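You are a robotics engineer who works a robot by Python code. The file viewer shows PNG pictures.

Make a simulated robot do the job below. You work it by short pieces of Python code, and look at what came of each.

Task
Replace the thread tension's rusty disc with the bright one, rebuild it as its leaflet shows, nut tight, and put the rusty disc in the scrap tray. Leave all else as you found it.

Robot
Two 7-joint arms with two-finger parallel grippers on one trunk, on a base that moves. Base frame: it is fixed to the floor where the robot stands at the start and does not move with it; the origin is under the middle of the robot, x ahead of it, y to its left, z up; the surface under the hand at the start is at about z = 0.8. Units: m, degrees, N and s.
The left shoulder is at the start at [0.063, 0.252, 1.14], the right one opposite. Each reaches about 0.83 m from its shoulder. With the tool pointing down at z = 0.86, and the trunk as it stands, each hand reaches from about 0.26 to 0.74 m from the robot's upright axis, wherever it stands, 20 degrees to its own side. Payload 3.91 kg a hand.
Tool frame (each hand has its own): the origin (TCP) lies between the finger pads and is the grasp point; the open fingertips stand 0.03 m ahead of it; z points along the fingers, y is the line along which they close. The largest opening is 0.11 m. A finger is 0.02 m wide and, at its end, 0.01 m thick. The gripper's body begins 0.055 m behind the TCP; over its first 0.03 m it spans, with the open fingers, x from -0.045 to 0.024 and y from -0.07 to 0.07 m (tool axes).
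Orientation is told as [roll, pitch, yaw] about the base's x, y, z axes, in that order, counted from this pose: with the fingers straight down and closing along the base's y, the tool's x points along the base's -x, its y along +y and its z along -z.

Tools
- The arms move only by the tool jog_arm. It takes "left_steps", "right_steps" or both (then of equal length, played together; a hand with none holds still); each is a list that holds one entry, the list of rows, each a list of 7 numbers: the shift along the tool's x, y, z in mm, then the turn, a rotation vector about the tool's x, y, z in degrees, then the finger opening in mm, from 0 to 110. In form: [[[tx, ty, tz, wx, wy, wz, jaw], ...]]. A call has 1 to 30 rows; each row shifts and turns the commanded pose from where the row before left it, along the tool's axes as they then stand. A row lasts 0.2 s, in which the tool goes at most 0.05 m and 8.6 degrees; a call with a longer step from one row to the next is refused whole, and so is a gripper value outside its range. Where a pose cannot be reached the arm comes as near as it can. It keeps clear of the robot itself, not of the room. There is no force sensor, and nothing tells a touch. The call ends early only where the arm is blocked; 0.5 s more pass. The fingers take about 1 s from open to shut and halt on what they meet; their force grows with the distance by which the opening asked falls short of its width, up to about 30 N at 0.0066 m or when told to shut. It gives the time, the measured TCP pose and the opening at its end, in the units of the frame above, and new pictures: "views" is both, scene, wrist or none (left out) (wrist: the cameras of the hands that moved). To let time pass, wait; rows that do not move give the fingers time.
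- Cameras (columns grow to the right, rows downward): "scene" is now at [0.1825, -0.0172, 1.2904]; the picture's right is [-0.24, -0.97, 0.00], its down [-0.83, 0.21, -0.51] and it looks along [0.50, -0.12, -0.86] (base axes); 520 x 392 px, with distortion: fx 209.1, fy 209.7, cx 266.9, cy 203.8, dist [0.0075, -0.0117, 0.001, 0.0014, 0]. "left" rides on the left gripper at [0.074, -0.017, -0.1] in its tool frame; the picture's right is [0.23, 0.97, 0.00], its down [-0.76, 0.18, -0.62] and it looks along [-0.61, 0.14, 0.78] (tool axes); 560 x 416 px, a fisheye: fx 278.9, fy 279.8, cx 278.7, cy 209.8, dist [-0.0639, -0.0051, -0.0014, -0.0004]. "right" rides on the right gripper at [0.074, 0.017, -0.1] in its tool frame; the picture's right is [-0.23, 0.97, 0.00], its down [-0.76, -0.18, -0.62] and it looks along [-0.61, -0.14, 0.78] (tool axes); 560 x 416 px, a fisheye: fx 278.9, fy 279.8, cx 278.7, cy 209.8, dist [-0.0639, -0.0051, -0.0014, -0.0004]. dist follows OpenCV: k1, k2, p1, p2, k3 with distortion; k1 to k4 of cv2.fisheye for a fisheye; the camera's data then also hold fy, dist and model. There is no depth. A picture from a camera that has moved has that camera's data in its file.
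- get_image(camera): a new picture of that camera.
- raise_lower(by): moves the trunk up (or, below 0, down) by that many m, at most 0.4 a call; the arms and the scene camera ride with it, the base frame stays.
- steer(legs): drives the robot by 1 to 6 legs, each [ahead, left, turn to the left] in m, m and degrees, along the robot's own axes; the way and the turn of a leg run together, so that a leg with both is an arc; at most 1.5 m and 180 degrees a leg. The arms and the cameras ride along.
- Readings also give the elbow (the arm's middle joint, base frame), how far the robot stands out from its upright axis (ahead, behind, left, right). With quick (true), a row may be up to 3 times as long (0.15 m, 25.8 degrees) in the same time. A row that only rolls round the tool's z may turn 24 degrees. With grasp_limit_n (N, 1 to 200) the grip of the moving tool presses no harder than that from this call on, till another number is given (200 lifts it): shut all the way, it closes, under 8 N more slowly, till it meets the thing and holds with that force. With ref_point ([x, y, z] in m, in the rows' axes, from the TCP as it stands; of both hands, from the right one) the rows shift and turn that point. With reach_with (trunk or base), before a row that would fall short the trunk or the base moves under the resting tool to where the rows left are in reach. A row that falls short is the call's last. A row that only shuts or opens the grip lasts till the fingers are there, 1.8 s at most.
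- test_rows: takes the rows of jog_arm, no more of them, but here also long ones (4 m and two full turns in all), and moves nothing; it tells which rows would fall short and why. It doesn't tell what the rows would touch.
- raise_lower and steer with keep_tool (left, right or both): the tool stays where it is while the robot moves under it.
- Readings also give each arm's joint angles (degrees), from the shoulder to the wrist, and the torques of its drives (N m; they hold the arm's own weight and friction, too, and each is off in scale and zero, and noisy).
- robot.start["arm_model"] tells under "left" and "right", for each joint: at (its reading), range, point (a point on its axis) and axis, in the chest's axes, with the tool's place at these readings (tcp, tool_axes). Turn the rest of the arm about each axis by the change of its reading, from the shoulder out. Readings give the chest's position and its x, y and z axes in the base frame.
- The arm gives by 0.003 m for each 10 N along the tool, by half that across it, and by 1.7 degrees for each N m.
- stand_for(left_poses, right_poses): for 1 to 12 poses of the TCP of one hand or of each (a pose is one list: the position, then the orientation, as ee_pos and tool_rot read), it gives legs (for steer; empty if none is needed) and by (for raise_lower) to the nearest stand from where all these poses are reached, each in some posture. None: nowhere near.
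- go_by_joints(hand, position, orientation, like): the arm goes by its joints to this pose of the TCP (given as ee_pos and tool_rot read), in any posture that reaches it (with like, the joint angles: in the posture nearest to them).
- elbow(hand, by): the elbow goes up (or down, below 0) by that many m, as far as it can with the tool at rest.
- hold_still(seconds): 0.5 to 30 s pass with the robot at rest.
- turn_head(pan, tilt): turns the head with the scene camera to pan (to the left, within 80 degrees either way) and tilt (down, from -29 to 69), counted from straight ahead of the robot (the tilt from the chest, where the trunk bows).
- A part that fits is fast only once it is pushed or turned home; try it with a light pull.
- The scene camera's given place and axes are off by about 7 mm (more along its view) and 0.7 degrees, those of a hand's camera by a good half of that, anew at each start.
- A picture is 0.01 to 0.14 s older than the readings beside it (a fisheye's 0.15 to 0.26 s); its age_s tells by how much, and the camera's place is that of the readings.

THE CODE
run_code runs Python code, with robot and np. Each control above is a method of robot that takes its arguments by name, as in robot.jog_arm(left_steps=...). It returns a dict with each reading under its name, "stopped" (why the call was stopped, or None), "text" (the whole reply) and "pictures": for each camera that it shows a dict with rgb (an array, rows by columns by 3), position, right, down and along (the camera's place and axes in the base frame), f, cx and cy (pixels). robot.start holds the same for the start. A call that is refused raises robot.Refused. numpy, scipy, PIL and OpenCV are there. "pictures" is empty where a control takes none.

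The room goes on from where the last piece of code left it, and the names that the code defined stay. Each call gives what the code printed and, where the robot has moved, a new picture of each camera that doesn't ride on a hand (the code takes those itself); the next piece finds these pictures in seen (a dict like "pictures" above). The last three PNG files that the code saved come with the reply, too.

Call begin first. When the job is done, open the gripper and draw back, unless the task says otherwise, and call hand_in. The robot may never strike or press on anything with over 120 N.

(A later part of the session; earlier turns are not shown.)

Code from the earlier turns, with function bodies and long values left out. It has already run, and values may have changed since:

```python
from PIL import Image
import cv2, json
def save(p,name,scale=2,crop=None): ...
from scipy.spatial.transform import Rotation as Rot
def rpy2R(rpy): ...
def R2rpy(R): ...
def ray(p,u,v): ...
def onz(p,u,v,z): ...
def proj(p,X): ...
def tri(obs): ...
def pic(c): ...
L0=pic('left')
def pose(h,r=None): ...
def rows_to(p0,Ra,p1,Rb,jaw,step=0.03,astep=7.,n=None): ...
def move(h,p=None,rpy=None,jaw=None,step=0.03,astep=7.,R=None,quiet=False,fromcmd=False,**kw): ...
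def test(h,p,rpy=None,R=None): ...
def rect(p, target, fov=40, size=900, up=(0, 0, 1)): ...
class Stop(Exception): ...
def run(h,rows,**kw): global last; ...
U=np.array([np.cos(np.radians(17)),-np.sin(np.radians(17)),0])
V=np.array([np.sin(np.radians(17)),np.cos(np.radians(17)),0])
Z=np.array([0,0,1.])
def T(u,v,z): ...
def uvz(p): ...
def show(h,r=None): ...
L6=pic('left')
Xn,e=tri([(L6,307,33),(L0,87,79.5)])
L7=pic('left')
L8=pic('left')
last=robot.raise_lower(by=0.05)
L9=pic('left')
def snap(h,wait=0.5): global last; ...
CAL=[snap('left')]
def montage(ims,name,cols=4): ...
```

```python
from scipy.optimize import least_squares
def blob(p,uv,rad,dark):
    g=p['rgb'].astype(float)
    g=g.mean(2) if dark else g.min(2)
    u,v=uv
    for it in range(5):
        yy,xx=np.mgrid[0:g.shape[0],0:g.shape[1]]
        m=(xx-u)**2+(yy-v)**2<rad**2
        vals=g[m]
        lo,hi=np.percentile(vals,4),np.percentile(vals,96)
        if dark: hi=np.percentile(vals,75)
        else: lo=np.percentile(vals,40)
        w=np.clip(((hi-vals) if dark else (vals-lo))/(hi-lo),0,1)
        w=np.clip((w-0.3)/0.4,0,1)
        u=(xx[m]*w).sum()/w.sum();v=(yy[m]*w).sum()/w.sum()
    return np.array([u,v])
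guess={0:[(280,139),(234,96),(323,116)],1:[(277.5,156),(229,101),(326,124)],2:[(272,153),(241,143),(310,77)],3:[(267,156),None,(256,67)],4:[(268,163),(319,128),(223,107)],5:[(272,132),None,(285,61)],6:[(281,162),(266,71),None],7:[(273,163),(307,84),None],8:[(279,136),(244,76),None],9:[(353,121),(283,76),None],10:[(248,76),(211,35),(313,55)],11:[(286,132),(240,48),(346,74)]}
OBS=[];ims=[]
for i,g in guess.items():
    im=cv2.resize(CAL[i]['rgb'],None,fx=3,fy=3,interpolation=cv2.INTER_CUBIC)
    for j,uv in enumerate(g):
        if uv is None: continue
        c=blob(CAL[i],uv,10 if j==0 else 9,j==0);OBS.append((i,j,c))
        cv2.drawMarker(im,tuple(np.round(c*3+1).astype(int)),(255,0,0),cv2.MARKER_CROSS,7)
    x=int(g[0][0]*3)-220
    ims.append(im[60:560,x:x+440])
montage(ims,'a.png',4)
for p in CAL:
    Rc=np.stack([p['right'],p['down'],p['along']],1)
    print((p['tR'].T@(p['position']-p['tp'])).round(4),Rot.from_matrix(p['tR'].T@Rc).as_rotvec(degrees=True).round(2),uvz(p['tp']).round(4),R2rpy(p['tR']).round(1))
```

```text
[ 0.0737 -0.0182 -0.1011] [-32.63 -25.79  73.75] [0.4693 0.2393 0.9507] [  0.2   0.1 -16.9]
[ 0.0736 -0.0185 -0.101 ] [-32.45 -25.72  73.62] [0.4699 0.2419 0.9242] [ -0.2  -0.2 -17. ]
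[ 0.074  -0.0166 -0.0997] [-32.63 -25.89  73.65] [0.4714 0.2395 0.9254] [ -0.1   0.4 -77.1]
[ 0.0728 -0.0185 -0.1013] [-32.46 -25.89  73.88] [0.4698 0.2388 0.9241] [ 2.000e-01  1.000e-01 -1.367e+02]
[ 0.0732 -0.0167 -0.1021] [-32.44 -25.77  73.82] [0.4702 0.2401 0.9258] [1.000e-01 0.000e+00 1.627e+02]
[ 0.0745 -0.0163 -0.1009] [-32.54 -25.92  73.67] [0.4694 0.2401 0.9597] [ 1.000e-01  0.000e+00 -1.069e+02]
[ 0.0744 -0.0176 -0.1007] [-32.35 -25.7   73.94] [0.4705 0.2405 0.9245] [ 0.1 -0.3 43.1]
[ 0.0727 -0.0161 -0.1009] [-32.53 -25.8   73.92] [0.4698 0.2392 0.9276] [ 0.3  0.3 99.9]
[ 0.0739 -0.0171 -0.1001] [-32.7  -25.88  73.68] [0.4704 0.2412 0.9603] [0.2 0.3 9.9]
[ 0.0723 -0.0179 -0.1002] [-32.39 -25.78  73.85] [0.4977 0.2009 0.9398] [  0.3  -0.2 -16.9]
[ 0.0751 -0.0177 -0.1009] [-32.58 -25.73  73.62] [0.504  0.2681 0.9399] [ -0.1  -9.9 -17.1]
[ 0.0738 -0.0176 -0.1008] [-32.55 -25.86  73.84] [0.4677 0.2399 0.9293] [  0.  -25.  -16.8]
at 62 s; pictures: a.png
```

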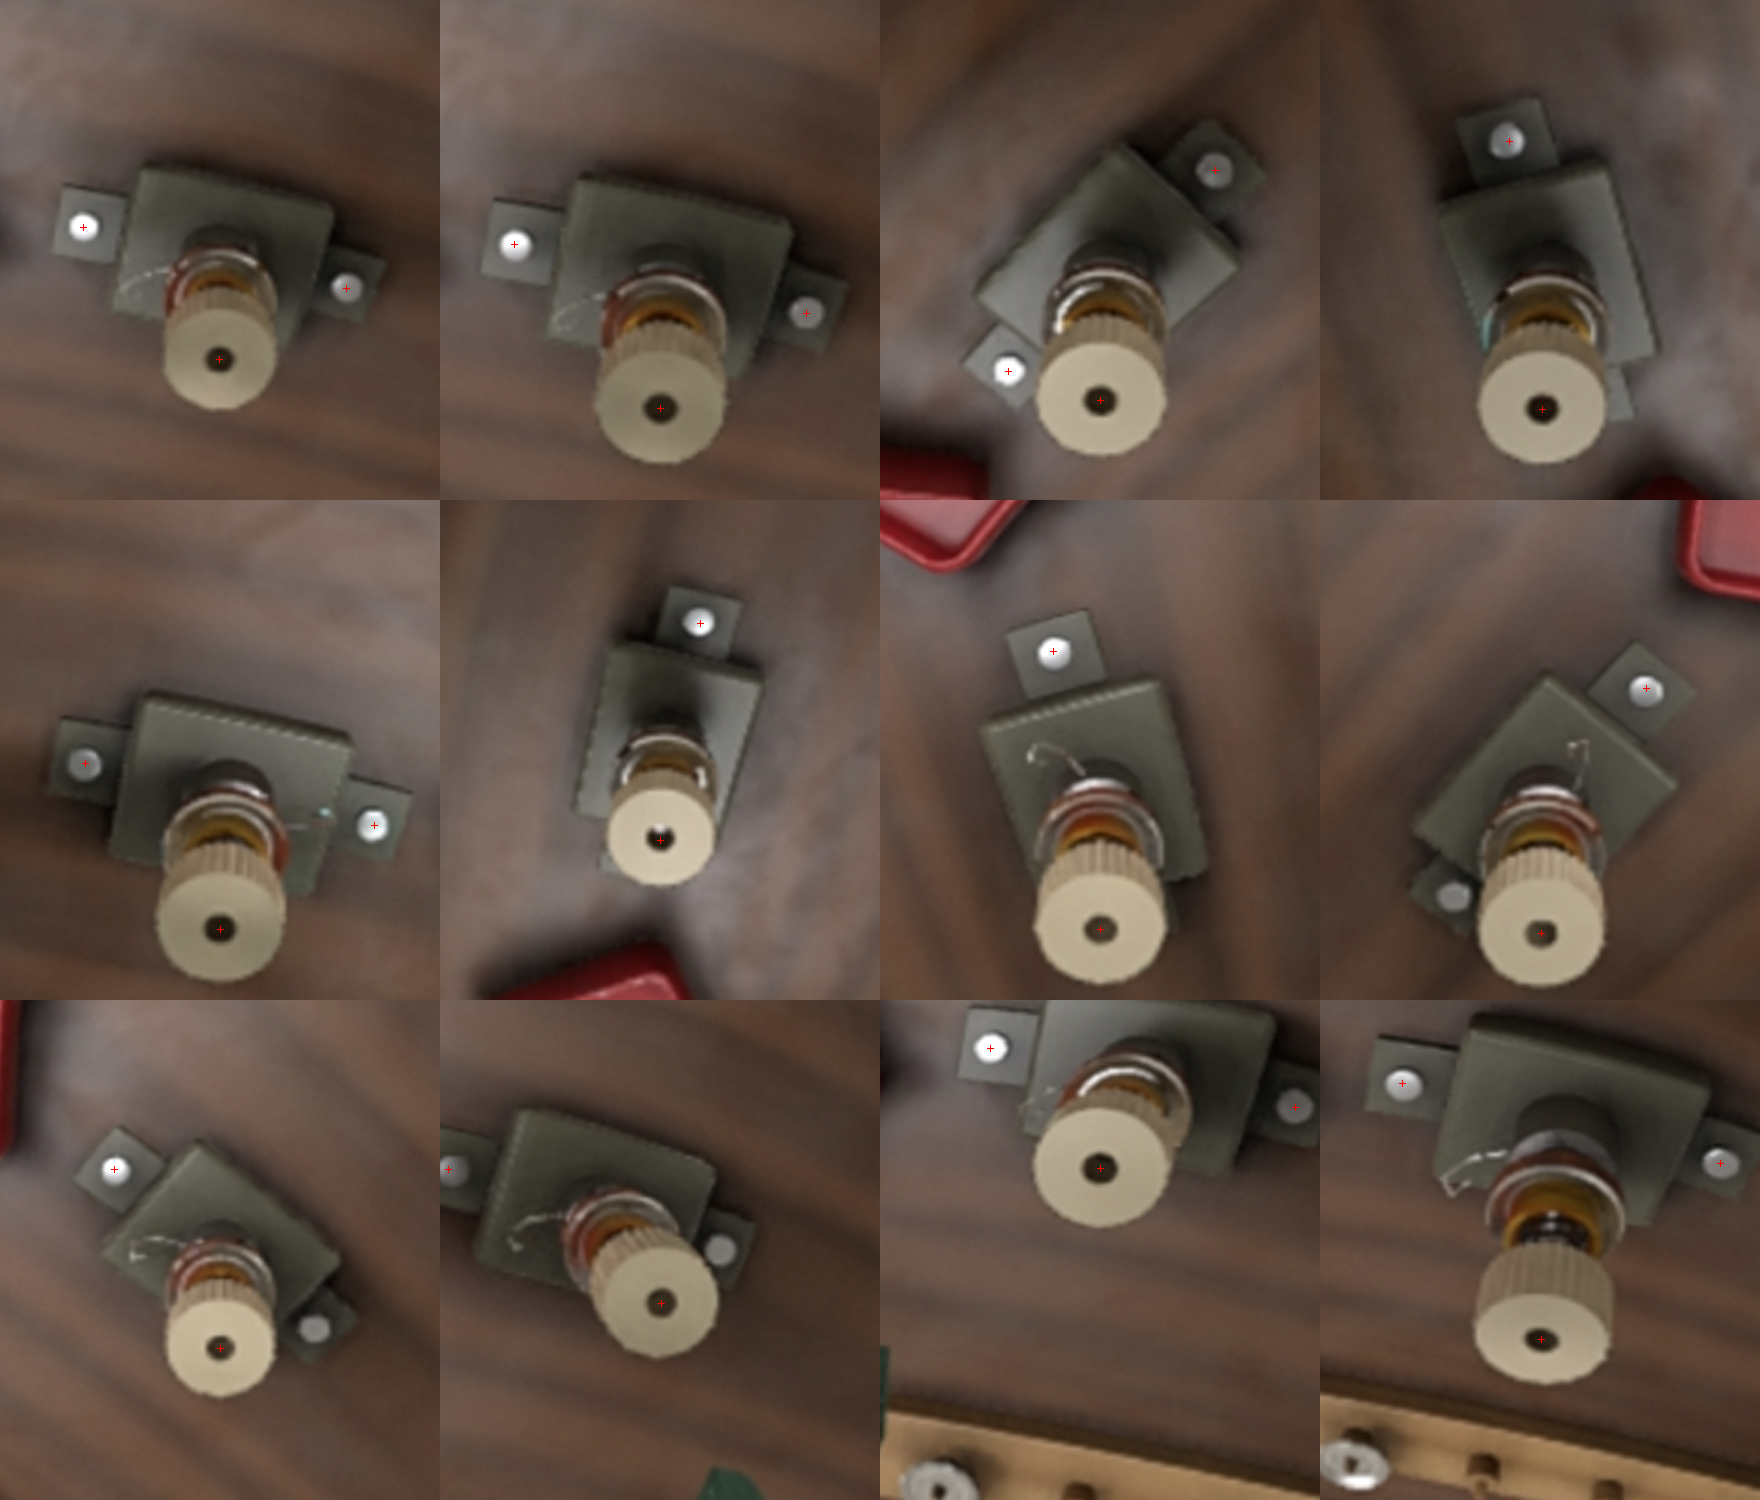

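```python
np.set_printoptions(suppress=True,linewidth=160)
def camR(p): return np.stack([p['right'],p['down'],p['along']],1)
def withpose(p,pos,Rc):
    q=dict(p);q['position']=pos;q['right'],q['down'],q['along']=Rc.T;return q
def ortho(R): return Rot.from_matrix(R).as_matrix()
t_nom=np.mean([p['tR'].T@(p['position']-p['tp']) for p in CAL],0)
R_nom=Rot.from_matrix([p['tR'].T@camR(p) for p in CAL]).mean().as_matrix()
print(t_nom)
def toolpose(p,mode):
    if mode=='tool': return p['tp'],p['tR']
    R=ortho(camR(p))@R_nom.T
    return p['position']-R@t_nom,R
X0=np.array([[0.520,0.0925,0.8846],[0.506,0.049,0.794],[0.532,0.132,0.792]])
for mode in ['tool','cam']:
    def res(x):
        out=[]
        for i,j,c in OBS:
            if (i,j)==(5,0): continue
            tp,tR=toolpose(CAL[i],mode)
            q=withpose(CAL[i],tp+tR@(t_nom+x[:3]),tR@R_nom@Rot.from_rotvec(x[3:6]).as_matrix())
            out+=list(proj(q,x[6+3*j:9+3*j])[0]-c)
        return np.array(out)
    s=least_squares(res,np.r_[np.zeros(6),X0.ravel()],x_scale=0.001)
    print(mode,'rms',np.sqrt((s.fun**2).mean()),s.x[:3]*1000,np.degrees(s.x[3:6]));print([uvz(x).round(4) for x in s.x[6:].reshape(3,3)])
    print(s.fun.round(1))
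for p in CAL:
    tp,tR=toolpose(p,'cam');print(uvz(tp).round(4),R2rpy(tR).round(2),uvz(p['tp']).round(4),R2rpy(p['tR']).round(1))
```

```text
[ 0.07366073 -0.01740217 -0.10082007]
tool rms 0.5532238984875405 [ 2.08490891  2.55246639 -6.28294831] [ 0.13413649  0.03010084 -0.03490479]
[array([0.4671, 0.2429, 0.8882]), array([0.4666, 0.1996, 0.8047]), array([0.4679, 0.2851, 0.8056])]
[ 0.7  0.7  0.2  0.4  0.6  0.5 -0.2  0.8 -0.5  0.6 -0.5  0.1  0.7 -1.4  0.3 -0.6  0.5 -0.1 -0.3  0.1 -0.6 -0.4  0.5  0.2  0.4 -0.3  0.4  0.1 -0.1 -0.3 -0.2
 -0.7 -0.1 -0.8  0.   0.6 -0.1  1.3  0.5 -0.9  0.3 -0.2 -1.3  0.7 -0.3  0.8 -0.3 -0.9 -0.2 -0.4 -0.5 -0.5  0.2  0.7 -0.  -0.3 -0.3  0.1]
cam rms 0.6972034360842961 [ 2.23622348  2.20804494 -6.41650533] [ 0.23144808  0.30116457 -0.60103709]
[array([0.4665, 0.2424, 0.8878]), array([0.4666, 0.1988, 0.8039]), array([0.467 , 0.285 , 0.8041])]
[ 1.  -0.   0.3 -0.   0.9  0.1  0.7  0.7  0.1  0.7  0.3  0.5 -2.3 -0.7 -1.5 -0.1 -0.9 -0.1  1.4 -0.   1.1 -0.5 -0.  -0.   0.3 -0.2  0.6 -0.1 -1.4  0.3  0.5
  1.   0.2  0.5 -0.7 -0.8 -0.5 -0.1 -0.3 -1.6 -0.5 -1.1  0.1 -0.   0.3  0.5 -0.3  0.5 -0.   0.5 -0.1  0.8  0.1  0.2  0.3 -0.6  0.4 -0.4]
[0.4693 0.2386 0.9511] [  0.28   0.05 -16.87] [0.4693 0.2393 0.9507] [  0.2   0.1 -16.9]
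[0.4698 0.2409 0.9243] [ -0.25  -0.11 -16.84] [0.4699 0.2419 0.9242] [ -0.2  -0.2 -17. ]
[0.4721 0.2401 0.9244] [ -0.1    0.26 -77.  ] [0.4714 0.2395 0.9254] [ -0.1   0.4 -77.1]
[0.4682 0.2386 0.9246] [   0.15    0.09 -136.83] [0.4698 0.2388 0.9241] [   0.2    0.1 -136.7]
[0.4698 0.2395 0.927 ] [  0.08   0.08 162.66] [0.4702 0.2401 0.9258] [  0.1   0.  162.7]
[0.4705 0.2408 0.9599] [   0.03   -0.1  -106.84] [0.4694 0.2401 0.9597] [   0.1    0.  -106.9]
[0.4703 0.2393 0.9241] [ 0.08 -0.1  42.97] [0.4705 0.2405 0.9245] [ 0.1 -0.3 43.1]
[0.4683 0.2395 0.9277] [ 0.36  0.33 99.76] [0.4698 0.2392 0.9276] [ 0.3  0.3 99.9]
[0.4702 0.2417 0.9598] [0.27 0.13 9.98] [0.4704 0.2412 0.9603] [0.2 0.3 9.9]
[0.4989 0.2002 0.9391] [  0.24  -0.09 -16.97] [0.4977 0.2009 0.9398] [  0.3  -0.2 -16.9]
[0.5026 0.2681 0.9397] [ -0.09  -9.9  -16.93] [0.504  0.2681 0.9399] [ -0.1  -9.9 -17.1]
[0.4676 0.2397 0.9293] [  0.06 -25.04 -16.89] [0.4677 0.2399 0.9293] [  0.  -25.  -16.8]
at 62 s; pictures: none, as the robot has not moved
```

```python
move('left',T(0.60,0.22,1.0),[0,-50,-17],step=0.025)
FING=[]
for j in [110,80,50,28,10]:
    run('left',[[0,0,0,0,0,0,j]]);FING.append(snap('left',0.6));print(FING[-1]['open'])
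CALIB={'left':(t_nom+np.array([2.1,2.4,-6.3])*1e-3,R_nom@Rot.from_rotvec(np.radians([0.15,0.1,-0.2])).as_matrix())}
def toolcam(p,h='left'):
    t,R=CALIB[h];return withpose(p,t,R)
ims=[]
for p in FING:
    q=toolcam(p);o=p['open']/2
    im=cv2.resize(p['rgb'],None,fx=5,fy=5,interpolation=cv2.INTER_CUBIC)
    for s in (-1,1):
        for x in (-0.01,0.01):
            for z in (0.03,0.0):
                c=proj(q,[x,s*o,z])[0];cv2.drawMarker(im,tuple(np.round(c*5+2).astype(int)),(255,0,0),cv2.MARKER_CROSS,9)
    ims.append(im[600:1200,700:2100])
montage(ims[:2],'a.png',1);montage(ims[2:],'b.png',1)
```

```text
left t 63.4 [0.6396, 0.0354, 1.0009] uvz [0.6013 0.2209 1.0009] [-0.2, -50.2, -16.8] open 0.11 q [66.7, 55.5, -46.4, 108.4, 35.3, -64.5, 45.9] elb [0.209 0.402 1.066] stop None
0.11
0.0799
0.0498
0.0282
0.0098
at 70 s; pictures: scene, a.png, b.png
```

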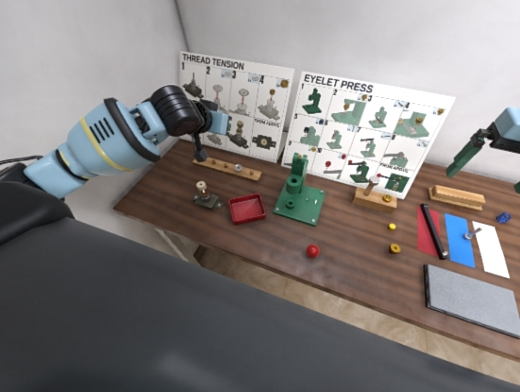

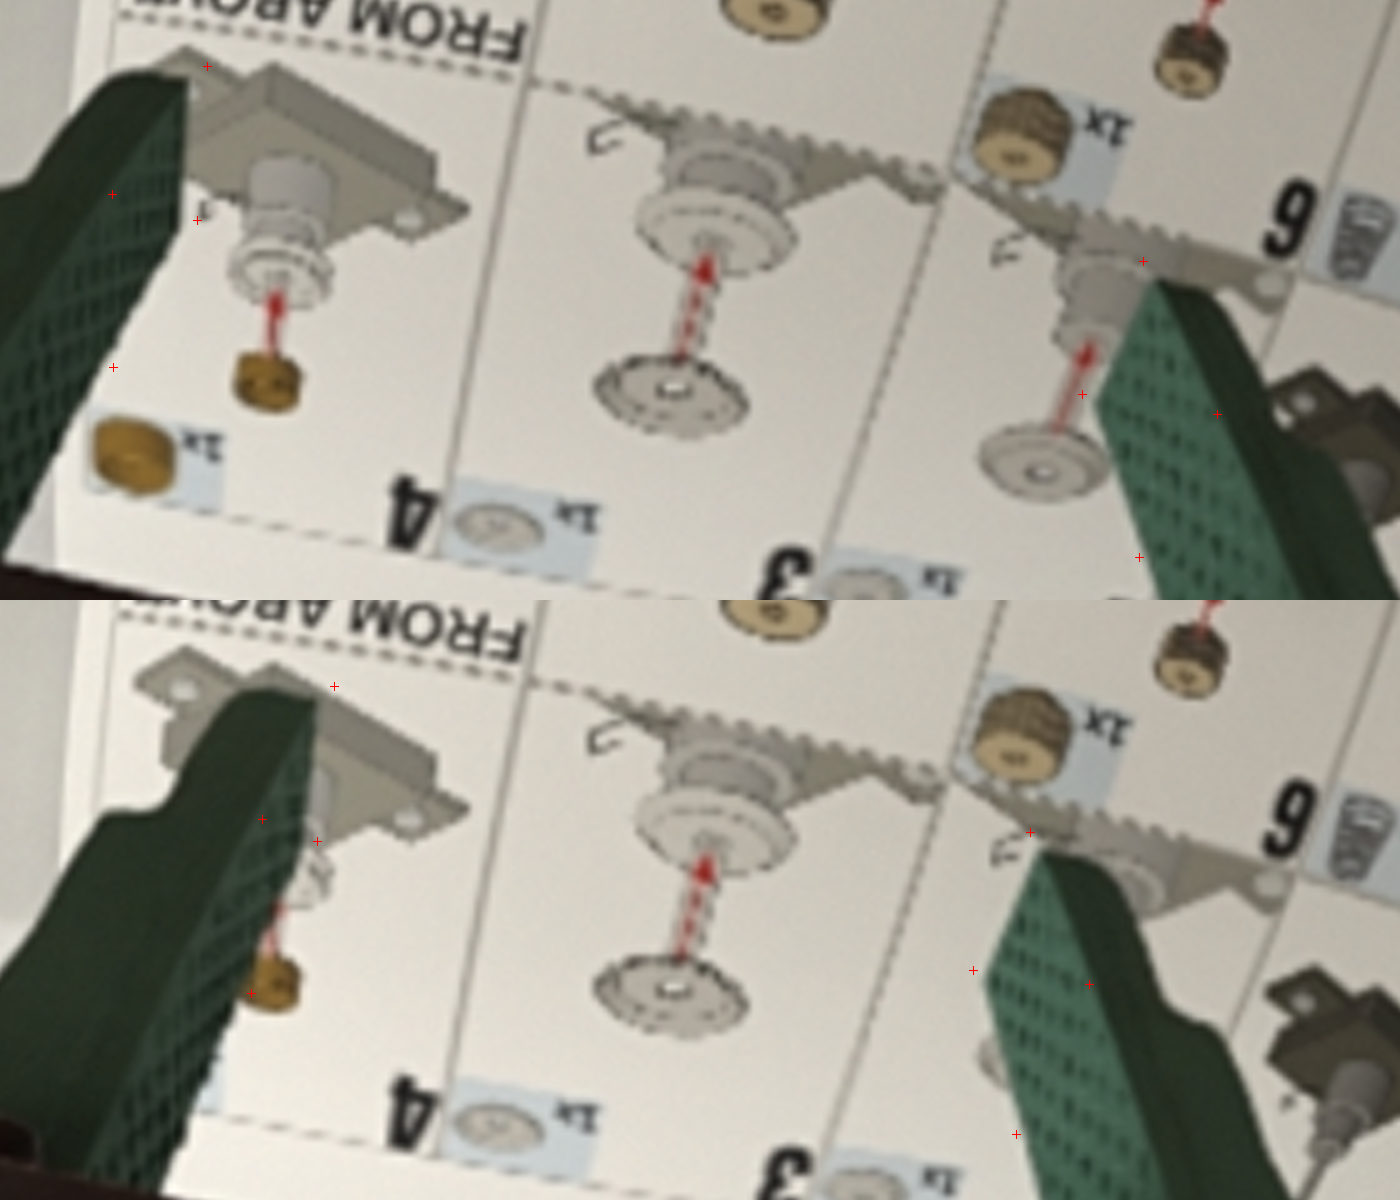

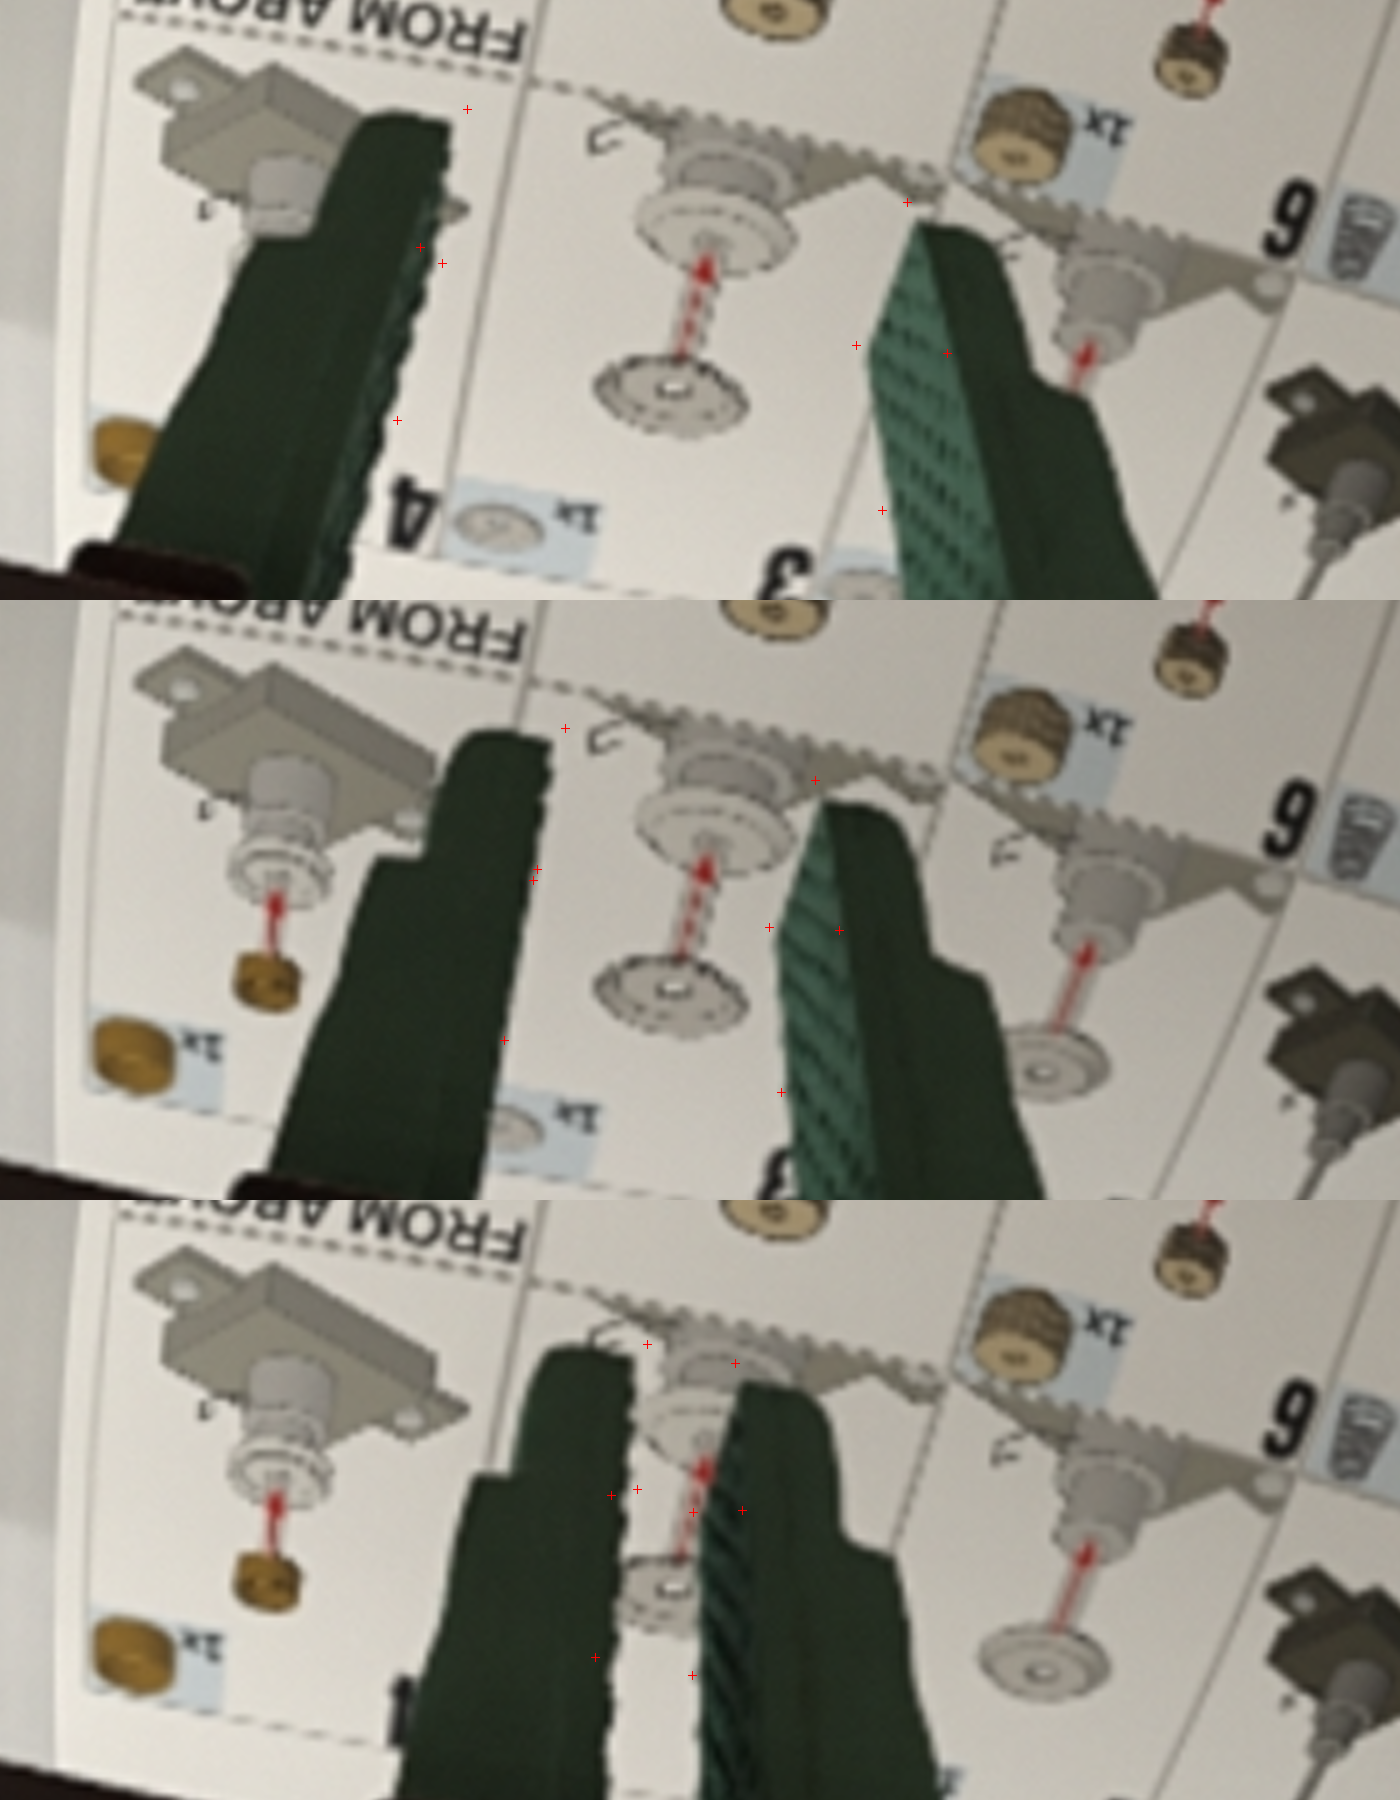

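```python
FO=[(0,-1,1,187,78),(0,-1,-1,180,232),(0,1,1,1155,279),(0,1,-1,1096,405),(1,-1,1,317,100),(1,1,1,1042,250),(1,1,-1,986,385),(2,-1,1,451,122),(2,1,1,919,220),(2,1,-1,867,360),(3,-1,1,552,142),(3,1,1,824,202),(3,1,-1,777,340),(4,-1,1,634,157),(4,1,1,743,181)]
OPN=[110,80,50,28,10]
def avgtool(p):
    a,Ra=toolpose(p,'tool');b,Rb=toolpose(p,'cam')
    return 0.6*a+0.4*b,Rot.from_matrix([Ra,Rb]).mean(weights=[0.6,0.4]).as_matrix()
def res(x):
    out=[];t=t_nom+x[:3];Rm=R_nom@Rot.from_rotvec(x[3:6]).as_matrix()
    for i,j,c in OBS:
        if (i,j)==(5,0): continue
        tp,tR=avgtool(CAL[i])
        out+=list(proj(withpose(CAL[i],tp+tR@t,tR@Rm),x[6+3*j:9+3*j])[0]-c)
    w,g=x[15:17]
    for i,s,sx,u,v in FO:
        out+=list(proj(withpose(FING[i],t,Rm),[sx*w,s*(OPN[i]/2000+g),0.03])[0]-np.array([u+698,v+598])/5)
    return np.array(out)
s=least_squares(res,np.r_[np.zeros(6),X0.ravel(),0.01,0],x_scale=0.001)
print('rms',np.sqrt((s.fun**2).mean()),s.x[:3]*1000,np.degrees(s.x[3:6]),s.x[15:]*1000);print([uvz(x).round(4) for x in s.x[6:15].reshape(3,3)])
print(s.fun.round(1))
print(np.sqrt(np.diag(np.linalg.inv(s.jac.T@s.jac)))*0.5*1000)
CALIB['left']=(t_nom+s.x[:3],R_nom@Rot.from_rotvec(s.x[3:6]).as_matrix())
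PTS=s.x[6:15].reshape(3,3).copy()
NOM={'left':(t_nom,R_nom)}
def cam(p,h='left'):
    tn,Rn=NOM[h];R=ortho(camR(p))@Rn.T;b=p['position']-R@tn
    if 'tp' in p:
        b=0.6*p['tp']+0.4*b;R=Rot.from_matrix([p['tR'],R]).mean(weights=[0.6,0.4]).as_matrix()
    t,Rm=CALIB[h];q=withpose(p,b+R@t,R@Rm);q['tp']=b;q['tR']=R
    return q
```

```text
rms 0.42195776837570864 [ 3.57492643  2.36299783 -3.28234284] [-0.29375432  0.03879347 -0.19539991] [9.71998387 1.21094386]
[array([0.4669, 0.2427, 0.8855]), array([0.4667, 0.1996, 0.8036]), array([0.4677, 0.2848, 0.8044])]
[ 0.8  0.5  0.3  0.2  0.7  0.4  0.1  1.2 -0.3  0.9 -0.2  0.6 -0.4 -0.7 -0.2 -0.3  0.1  0.2  0.4  0.3  0.1 -0.3  0.2  0.3  0.4 -0.3  0.4  0.1 -0.5 -0.2 -0.1
  0.3 -0.1 -0.  -0.4  0.2 -0.4  0.8  0.1 -1.2 -0.1 -0.6 -0.8  0.6  0.2  0.6 -0.4 -0.5 -0.5 -0.4 -0.5 -0.3  0.5 -0.5  0.  -0.8  0.2 -0.4  0.3  0.4  0.2 -0.5
 -0.1  0.  -0.4  0.4 -0.  -0.  -0.1 -0.  -0.3 -0.3 -0.   0.2  0.   0.   0.2 -0.2 -0.2 -0.1  0.1 -0.7  0.3  0.1 -0.2  0.1  0.4 -0. ]
[0.55092154 0.33648712 0.40771312 3.168053   1.96027017 1.49849117 0.11094049 0.09992917 0.2500762  0.19109384 0.2098863  0.82931765 0.20368211 0.22874579
 0.86989949 0.10003563 0.11796994]
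at 70 s; pictures: none, as the robot has not moved
```

```python
POST=T(0.467,0.2425,0)
def sideplane(q,axis,z0,z1,half=0.025,ppm=10,grid=True):
    # picture resampled on the vertical plane through axis, facing the camera
    o=q['position'];d=np.array(axis)[:2]-o[:2];d/=np.linalg.norm(d);rt=np.array([d[1],-d[0],0])
    xs=np.arange(-half,half,0.001/ppm);zs=np.arange(z1,z0,-0.001/ppm)
    P=np.array([axis[0],axis[1],0])+xs[None,:,None]*rt+zs[:,None,None]*Z
    m=proj(q,P.reshape(-1,3)).reshape(len(zs),len(xs),2).astype(np.float32)
    im=cv2.remap(q['rgb'],m[...,0],m[...,1],cv2.INTER_CUBIC)
    if grid:
        for z in np.arange(np.ceil(z0*200)/200,z1,0.005):
            y=int(round((z1-z)*1000*ppm));cv2.line(im,(0,y),(25,y),(0,255,255),1);cv2.line(im,(im.shape[1]-25,y),(im.shape[1],y),(0,255,255),1);cv2.putText(im,'%d'%round(z*1000),(28,y+4),0,0.4,(0,255,255),1)
        for x in np.arange(-0.02,0.0201,0.005):
            xx=int(round((x+half)*1000*ppm));cv2.line(im,(xx,0),(xx,12 if abs(x)>1e-6 else 30),(0,255,255),1);cv2.line(im,(xx,im.shape[0]-(12 if abs(x)>1e-6 else 30)),(xx,im.shape[0]),(0,255,255),1)
    return im
def topplane(q,c,half=0.02,ppm=15,circles=(),ax=None):
    # picture resampled on the horizontal plane through c; up = +U, right = -V
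    a,b=(-V,-U) if ax is None else ax
    xs=np.arange(-half,half,0.001/ppm)
    P=np.array(c)+xs[None,:,None]*a+xs[:,None,None]*b
    m=proj(q,P.reshape(-1,3)).reshape(len(xs),len(xs),2).astype(np.float32)
    im=cv2.remap(q['rgb'],m[...,0],m[...,1],cv2.INTER_CUBIC)
    k=int(round(half*1000*ppm))
    cv2.drawMarker(im,(k,k),(0,255,0),cv2.MARKER_CROSS,11)
    for r in circles: cv2.circle(im,(k,k),int(round(r*1000*ppm)),(0,255,0),1)
    return im
montage([sideplane(cam(L8),POST,0.80,0.895,ppm=12),sideplane(cam(L7),POST,0.80,0.895,ppm=12)],'a.png',2)
print(uvz(cam(L8)['position']),uvz(cam(L7)['position']))
```

```text
[0.35679969 0.22585137 0.89379784] [0.36169811 0.22738587 0.93909677]
at 70 s; pictures: a.png
```

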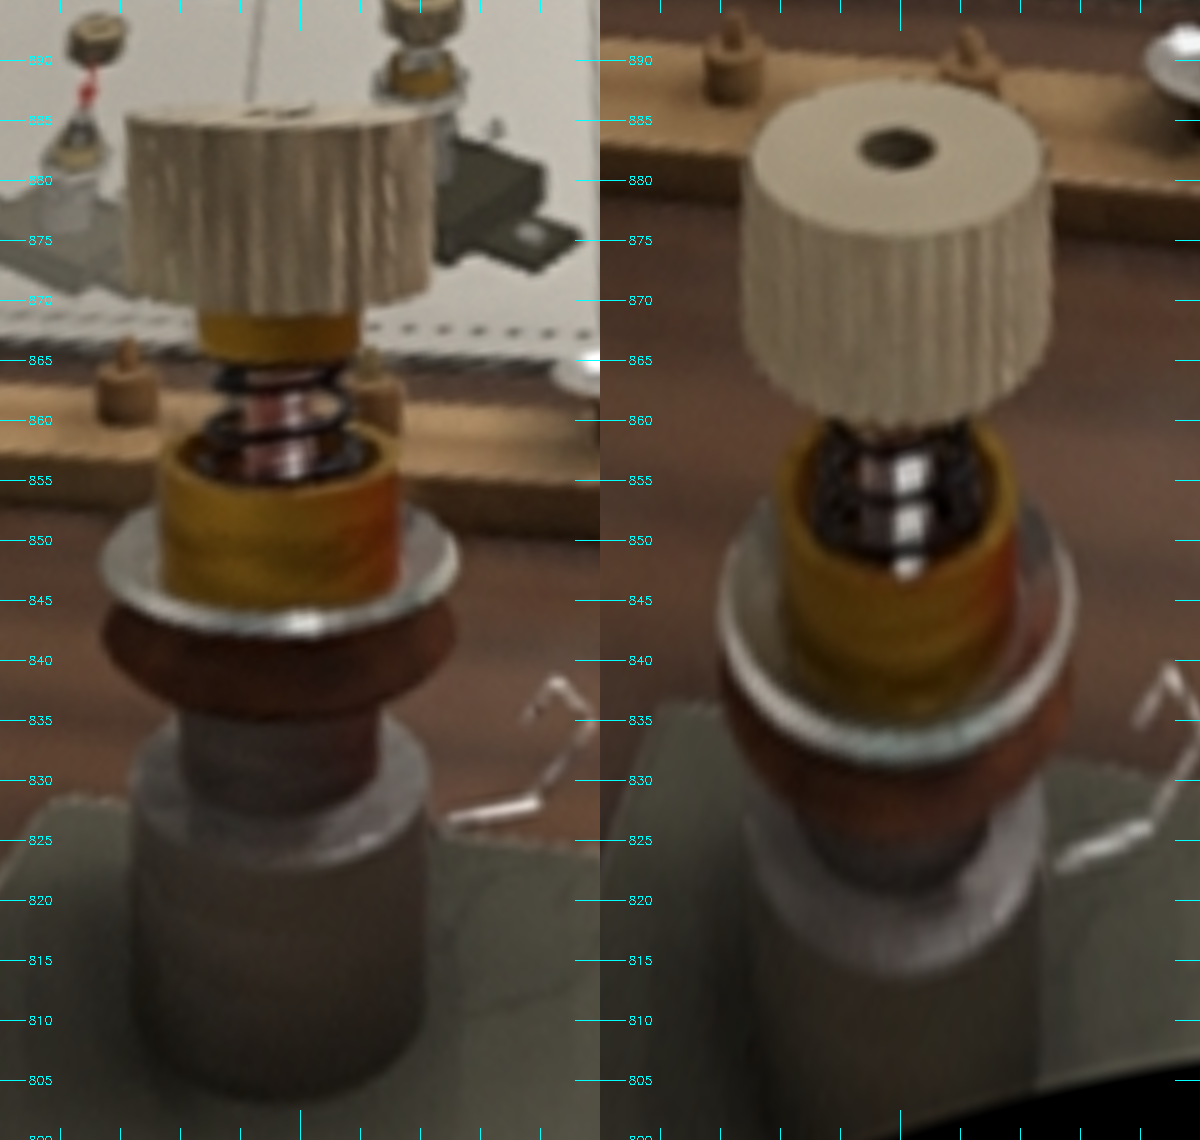

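```python
move('left',T(0.56,0.28,1.03),[0,-10,-17],jaw=50,step=0.025)
show('right')
test('right',T(0.42,-0.15,1.07),[0,-30,13])
move('right',T(0.42,-0.15,1.07),[0,-30,13],step=0.025)
test('right',T(0.40,0.08,1.0),[0,-50,43])
test('right',T(0.42,0.16,0.885),[0,-60,43])
```

```text
left t 71.1 [0.6161, 0.1045, 1.0298] uvz [0.5586 0.2801 1.0298] [-0.2, -9.9, -17.2] open 0.0499 q [84.2, 52.2, -47.3, 88.8, 68.5, -101.6, 26.0] elb [0.251 0.387 1.117] stop None
right t 71.1 [0.4183, -0.5227, 1.0746] uvz [ 0.5528 -0.3776  1.0746] [0.0, -0.1, -16.9] open 0.1098 q [102.0, 39.6, -65.3, 85.4, -98.3, 108.7, -136.9] elb [ 0.324 -0.554  1.171] stop None
every row is in reach
right t 73.8 [0.3627, -0.2671, 1.0711] uvz [ 0.4249 -0.1494  1.0711] [0.0, -29.8, 12.9] open 0.1098 q [103.8, 28.5, -76.2, 126.5, -115.4, 89.8, -115.0] elb [ 0.355 -0.499  1.169] stop None
every row is in reach
right hand would fall short: row 12, 13 (row 12: joint 5 at its end (1 is at the shoulder); short by 0.007 m and 1.0 degrees; another posture of the arm reaches the last pose; with reach_with the robot looks for a place from which the rows are in reach)
at 74 s; pictures: scene
```

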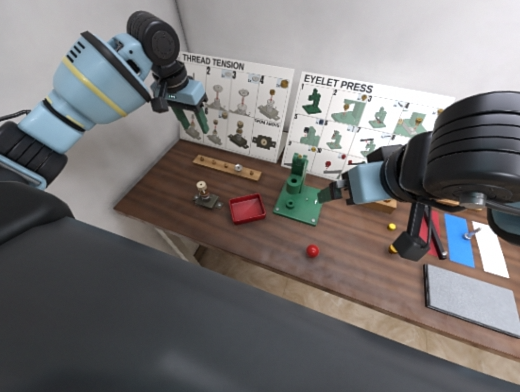

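```python
AM=robot.start['arm_model']
def fk(h,q,r=None,allp=False):
    r=r or last;m=AM[h]
    C=np.array(r['chest axes']).T;c=np.array(r['chest position'])
    R=np.eye(3);t=np.zeros(3);pts=[]
    for i in range(7):
        a=np.array(m['axis'][i],float);a/=np.linalg.norm(a);p=np.array(m['point'][i],float)
        pts.append(c+C@(R@p+t))
        Ri=Rot.from_rotvec(a*np.radians(q[i]-m['at'][i])).as_matrix()
        t=R@(p-Ri@p)+t;R=R@Ri
    P=c+C@(R@np.array(m['tcp'])+t);RR=C@R@np.array(m['tool_axes']).T
    return (P,RR,pts) if allp else (P,RR)
for h in ['left','right']:
    P,RR=fk(h,last[h+'_joint angles']);print(P-pose(h)[0],R2rpy(RR))
def ik(h,p,R,q0,w=0.0003):
    lo,hi=np.array(AM[h]['range']).T
    def f(q):
        P,RR=fk(h,q);return np.r_[(P-p)*10,Rot.from_matrix(RR@R.T).as_rotvec(),w*(q-q0)]
    q0=np.array(q0,float)
    s=least_squares(f,np.clip(q0,lo+1,hi-1),bounds=(lo,hi))
    P,RR,pts=fk(h,s.x,allp=True)
    return s.x.round(0),round(np.linalg.norm(P-p)*1000,1),uvz(pts[3]).round(3),uvz(pts[5]).round(3)
qa=[103.8,28.5,-76.2,126.5,64.6,-89.8,65]
for p,rpy in [(T(0.42,-0.15,1.07),[0,-30,13]),(T(0.42,-0.05,1.05),[0,-65,43]),(T(0.40,0.08,1.0),[0,-50,43]),(T(0.42,0.16,0.885),[0,-60,43]),(T(0.44,0.15,0.885),[0,-60,58]),(T(0.45,0.15,0.885),[0,-60,73])]:
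    print(ik('right',p,rpy2R(rpy),qa),ik('right',p,rpy2R(rpy),last['right_joint angles']))
```

```text
[-0.00146929 -0.00128648 -0.00002602] [ -0.12506161  -9.95925607 -17.20200215]
[-0.00113749 -0.00008907 -0.00013202] [ -0.0319424  -29.86184945  12.79540036]
(array([104.,  29., -76., 127.,  64., -90.,  65.]), np.float64(0.0), array([ 0.352, -0.499,  1.17 ]), array([ 0.338, -0.197,  1.235])) (array([ 104.,   29.,  -76.,  127., -116.,   90., -115.]), np.float64(0.0), array([ 0.352, -0.499,  1.17 ]), array([ 0.338, -0.198,  1.235]))
(array([ 87.,  30., -80., 127.,  30., -49.,  48.]), np.float64(0.0), array([ 0.329, -0.504,  1.085]), array([ 0.334, -0.199,  1.13 ])) (array([  87.,   30.,  -80.,  127., -150.,   49., -132.]), np.float64(0.0), array([ 0.329, -0.504,  1.085]), array([ 0.334, -0.199,  1.13 ]))
(array([ 94.,   3., -89., 106.,  37., -60.,  52.]), np.float64(0.0), array([ 0.367, -0.352,  1.103]), array([ 0.327, -0.046,  1.122])) (array([  94.,    3.,  -89.,  106., -143.,   60., -128.]), np.float64(0.0), array([ 0.367, -0.352,  1.103]), array([ 0.327, -0.046,  1.122]))
(array([ 78.,  -8., -95.,  80.,  13., -39.,  56.]), np.float64(0.0), array([ 0.32 , -0.288,  1.022]), array([0.338, 0.018, 0.98 ])) (array([  72.,   -8.,  -87.,   80., -164.,   40., -137.]), np.float64(0.4), array([ 0.303, -0.289,  0.997]), array([0.342, 0.017, 0.983]))
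(array([ 85.,  -6., -99.,  75.,  42., -20.,  28.]), np.float64(0.0), array([ 0.342, -0.303,  1.054]), array([ 0.397, -0.009,  0.98 ])) (array([  85.,   -6.,  -99.,   75., -138.,   20., -152.]), np.float64(0.0), array([ 0.342, -0.303,  1.054]), array([ 0.397, -0.009,  0.98 ]))
(array([ 71.,  -9., -73.,  63.,  81., -38., -42.]), np.float64(0.1), array([ 0.304, -0.286,  1.   ]), array([ 0.45 , -0.014,  0.98 ])) (array([ 105.,  -15., -129.,   63., -147.,  -13., -117.]), np.float64(0.1), array([ 0.358, -0.255,  1.151]), array([ 0.45 , -0.015,  0.98 ]))
at 74 s; pictures: none, as the robot has not moved
```

```python
move('right',T(0.42,-0.15,1.12),[0,-50,30],step=0.025)
qa=np.array(last['right_joint angles'])
qb=ik('right',T(0.42,-0.08,1.12),rpy2R([0,-65,43]),[87,30,-80,127,30,-49,48])
print(qa,qb)
for s_ in np.linspace(0,1,9):
    P,RR=fk('right',qa+(qb[0]-qa)*s_);print(uvz(P+RR[:,2]*0.03).round(3),uvz(P+RR@[0.085,0.017,-0.1]).round(3))
```

```text
right t 75.0 [0.3555, -0.2649, 1.1192] uvz [ 0.4174 -0.1494  1.1192] [-0.2, -50.1, 30.4] open 0.1098 q [100.6, 39.6, -70.4, 136.2, -122.9, 71.0, -129.6] elb [ 0.318 -0.552  1.164] stop None
[ 100.6   39.6  -70.4  136.2 -122.9   71.  -129.6] (array([ 96.,  35., -75., 132.,  44., -51.,  46.]), np.float64(0.0), array([ 0.33 , -0.531,  1.136]), array([ 0.334, -0.229,  1.2  ]))
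[ 0.432 -0.133  1.101] [ 0.315 -0.235  1.119]
[ 0.352 -0.086  1.098] [ 0.252 -0.194  1.151]
[ 0.287 -0.056  1.135] [ 0.226 -0.171  1.222]
[ 0.259 -0.04   1.195] [ 0.259 -0.162  1.292]
[ 0.276 -0.031  1.249] [ 0.334 -0.161  1.315]
[ 0.327 -0.028  1.273] [ 0.406 -0.163  1.275]
[ 0.387 -0.029  1.253] [ 0.432 -0.168  1.196]
[ 0.429 -0.037  1.19 ] [ 0.403 -0.175  1.122]
[ 0.431 -0.058  1.106] [ 0.34  -0.183  1.085]
at 75 s; pictures: scene
```

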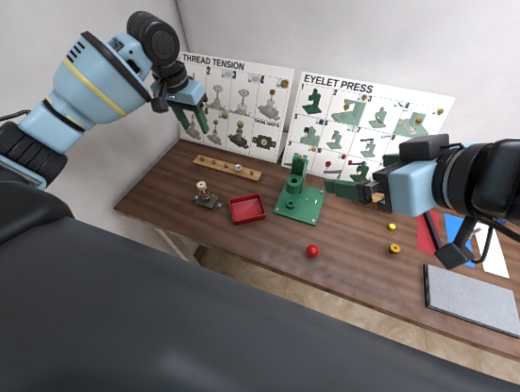

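```python
q1=np.array([98,35,-75,105,-125,25,-130.]);q2=q1.copy();q2[4]+=180;q2[5]*=-1;q2[6]+=180
P1,R1=fk('right',q1);print(uvz(P1),R2rpy(R1))
for s_ in np.linspace(0,1,7):
    P,RR=fk('right',q1+(q2-q1)*s_);print(uvz(P+RR[:,2]*0.03).round(3),uvz(P+RR@[0.085,0.017,-0.1]).round(3))
test('right',P1,R=R1)
```

```text
[ 0.57396148 -0.10658565  1.15575192] [ 60.73382128 -64.80881734 -23.46686664]
[ 0.59  -0.082  1.15 ] [ 0.472 -0.174  1.106]
[ 0.551 -0.058  1.171] [ 0.424 -0.147  1.191]
[ 0.537 -0.052  1.208] [ 0.46  -0.169  1.278]
[ 0.552 -0.061  1.234] [ 0.545 -0.209  1.282]
[ 0.581 -0.075  1.233] [ 0.592 -0.228  1.203]
[ 0.601 -0.084  1.199] [ 0.555 -0.209  1.118]
[ 0.59  -0.082  1.149] [ 0.472 -0.174  1.106]
every row is in reach
at 75 s; pictures: scene
```

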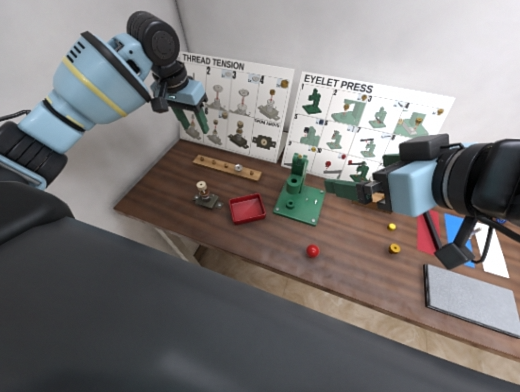

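```python
move('right',P1,R=R1,step=0.025)
q=np.array(last['right_joint angles']);q[4]+=180;q[5]*=-1;q[6]+=180
last=robot.go_by_joints(hand='right',position=list(map(float,P1)),orientation=list(map(float,R2rpy(R1))),like=list(map(float,q)));show('right')
move('right',T(0.42,-0.03,1.10),[0,-55,43],step=0.025)
move('right',T(0.40,0.10,0.99),[0,-45,43],step=0.025)
RC=[snap('right')];save(RC[0],'right.png',2)
```

```text
right t 76.8 [0.5159, -0.2725, 1.1582] uvz [ 0.573  -0.1098  1.1582] [61.1, -64.8, -24.0] open 0.1098 q [89.0, 32.7, -63.0, 105.5, -122.3, 32.2, -139.7] elb [ 0.324 -0.521  1.105] stop None
right t 82.0 [0.5189, -0.2703, 1.1554] uvz [ 0.5753 -0.1068  1.1554] [61.2, -64.7, -23.8] open 0.1098 q [108.4, 36.4, -88.2, 105.1, 46.5, -17.7, 65.9] elb [ 0.332 -0.536  1.188] stop None
right t 84.1 [0.3917, -0.1504, 1.0987] uvz [ 0.4186 -0.0293  1.0987] [-0.8, -54.9, 43.4] open 0.1098 q [120.3, 23.5, -97.8, 123.9, 48.2, -45.4, 62.8] elb [ 0.357 -0.469  1.249] stop None
right t 85.9 [0.4119, -0.0229, 0.9892] uvz [0.4006 0.0985 0.9892] [0.0, -44.9, 43.0] open 0.1098 q [111.3, -3.4, -103.2, 100.5, 48.4, -48.8, 63.6] elb [ 0.375 -0.318  1.2  ] stop None
at 86 s; pictures: scene, right.png
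```

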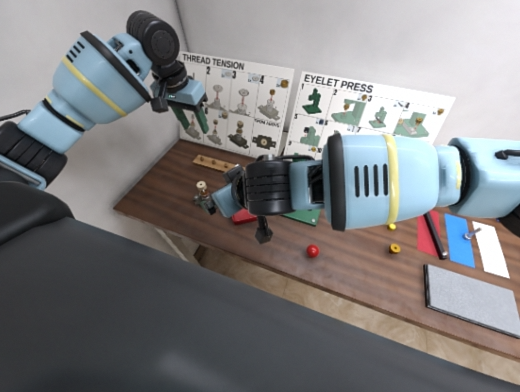

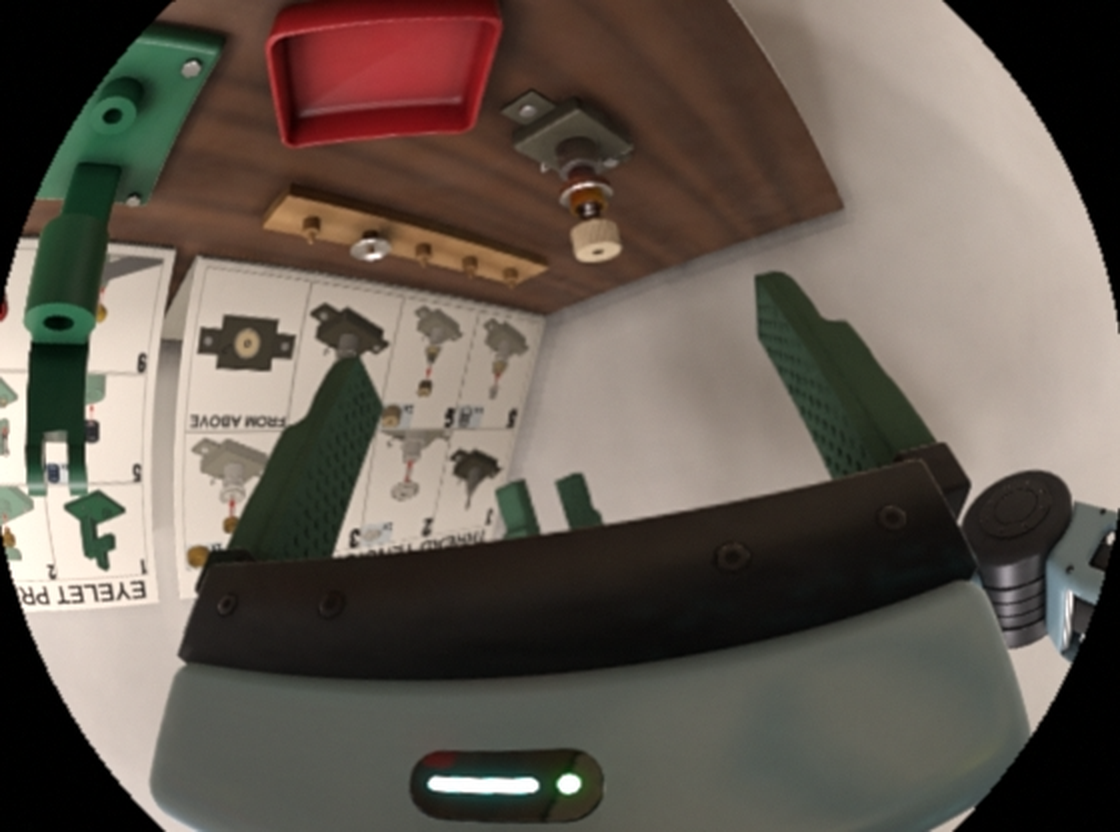

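```python
RF=[RC[0]]
for j in [70,30]:
    run('right',[[0,0,0,0,0,0,j]]);RF.append(snap('right',0.6))
def rollz(R,a): return R@Rot.from_euler('z',a,degrees=True).as_matrix()
for (u,v,z,rpy,a) in [(0.43,0.18,0.95,[0,-45,43],0),(0.43,0.18,0.95,[0,-45,43],60),(0.43,0.18,0.95,[0,-45,43],130),(0.43,0.18,0.95,[0,-45,43],30),(0.43,0.18,0.95,[0,-45,43],-60),(0.44,0.19,0.94,[0,-30,43],0),(0.43,0.18,0.93,[0,-45,43],0)]:
    move('right',T(u,v,z),R=rollz(rpy2R(rpy),a),jaw=110,step=0.02,astep=8)
    RC.append(snap('right'))
montage([p['rgb'][:280] for p in RC],'a.png',3)
montage([cv2.resize(p['rgb'],None,fx=5,fy=5,interpolation=cv2.INTER_CUBIC)[600:1200,700:2100] for p in RF],'b.png',1)
print([p['open'] for p in RF])
```

```text
right t 90.6 [0.4606, 0.0462, 0.9523] uvz [0.427  0.1788 0.9523] [0.3, -45.3, 43.0] open 0.1098 q [104.8, -17.3, -104.4, 76.3, 51.9, -42.5, 54.2] elb [ 0.354 -0.235  1.163] stop None
right t 93.1 [0.4658, 0.0482, 0.9494] uvz [0.4314 0.1823 0.9494] [40.4, -20.7, -24.9] open 0.1098 q [91.0, -16.5, -90.0, 74.1, 43.9, -53.2, 100.0] elb [ 0.342 -0.242  1.092] stop None
right t 95.8 [0.4639, 0.0474, 0.9493] uvz [0.4298 0.181  0.9493] [37.0, 27.5, -77.8] open 0.1098 q [76.3, -17.6, -74.8, 75.0, 33.1, -61.9, 156.3] elb [ 0.305 -0.236  1.033] stop None
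right t 99.2 [0.4612, 0.0484, 0.9517] uvz [0.4269 0.1811 0.9517] [26.5, -37.7, 3.6] open 0.1098 q [100.2, -16.7, -99.7, 75.6, 49.4, -46.5, 79.5] elb [ 0.351 -0.239  1.138] stop None
right t 102.4 [0.467, 0.0448, 0.9516] uvz [0.4335 0.1794 0.9516] [-41.4, -20.4, 110.9] open 0.1098 q [104.8, -17.5, -104.9, 75.3, 51.9, -42.2, -6.4] elb [ 0.358 -0.237  1.158] stop None
right t 103.7 [0.4679, 0.0443, 0.9479] uvz [0.4345 0.1792 0.9479] [-35.0, -25.2, 99.1] open 0.1098 q [99.3, -18.0, -98.0, 72.9, 51.1, -50.1, -2.7] elb [ 0.351 -0.228  1.132] stop None
right t 106.0 [0.4638, 0.0476, 0.9292] uvz [0.4296 0.1811 0.9292] [0.4, -44.8, 42.6] open 0.1098 q [84.7, -16.2, -86.6, 73.8, 39.0, -54.4, 36.4] elb [ 0.331 -0.24   1.065] stop None
[0.1098, 0.0702, 0.0295]
at 106 s; pictures: scene, a.png, b.png
```

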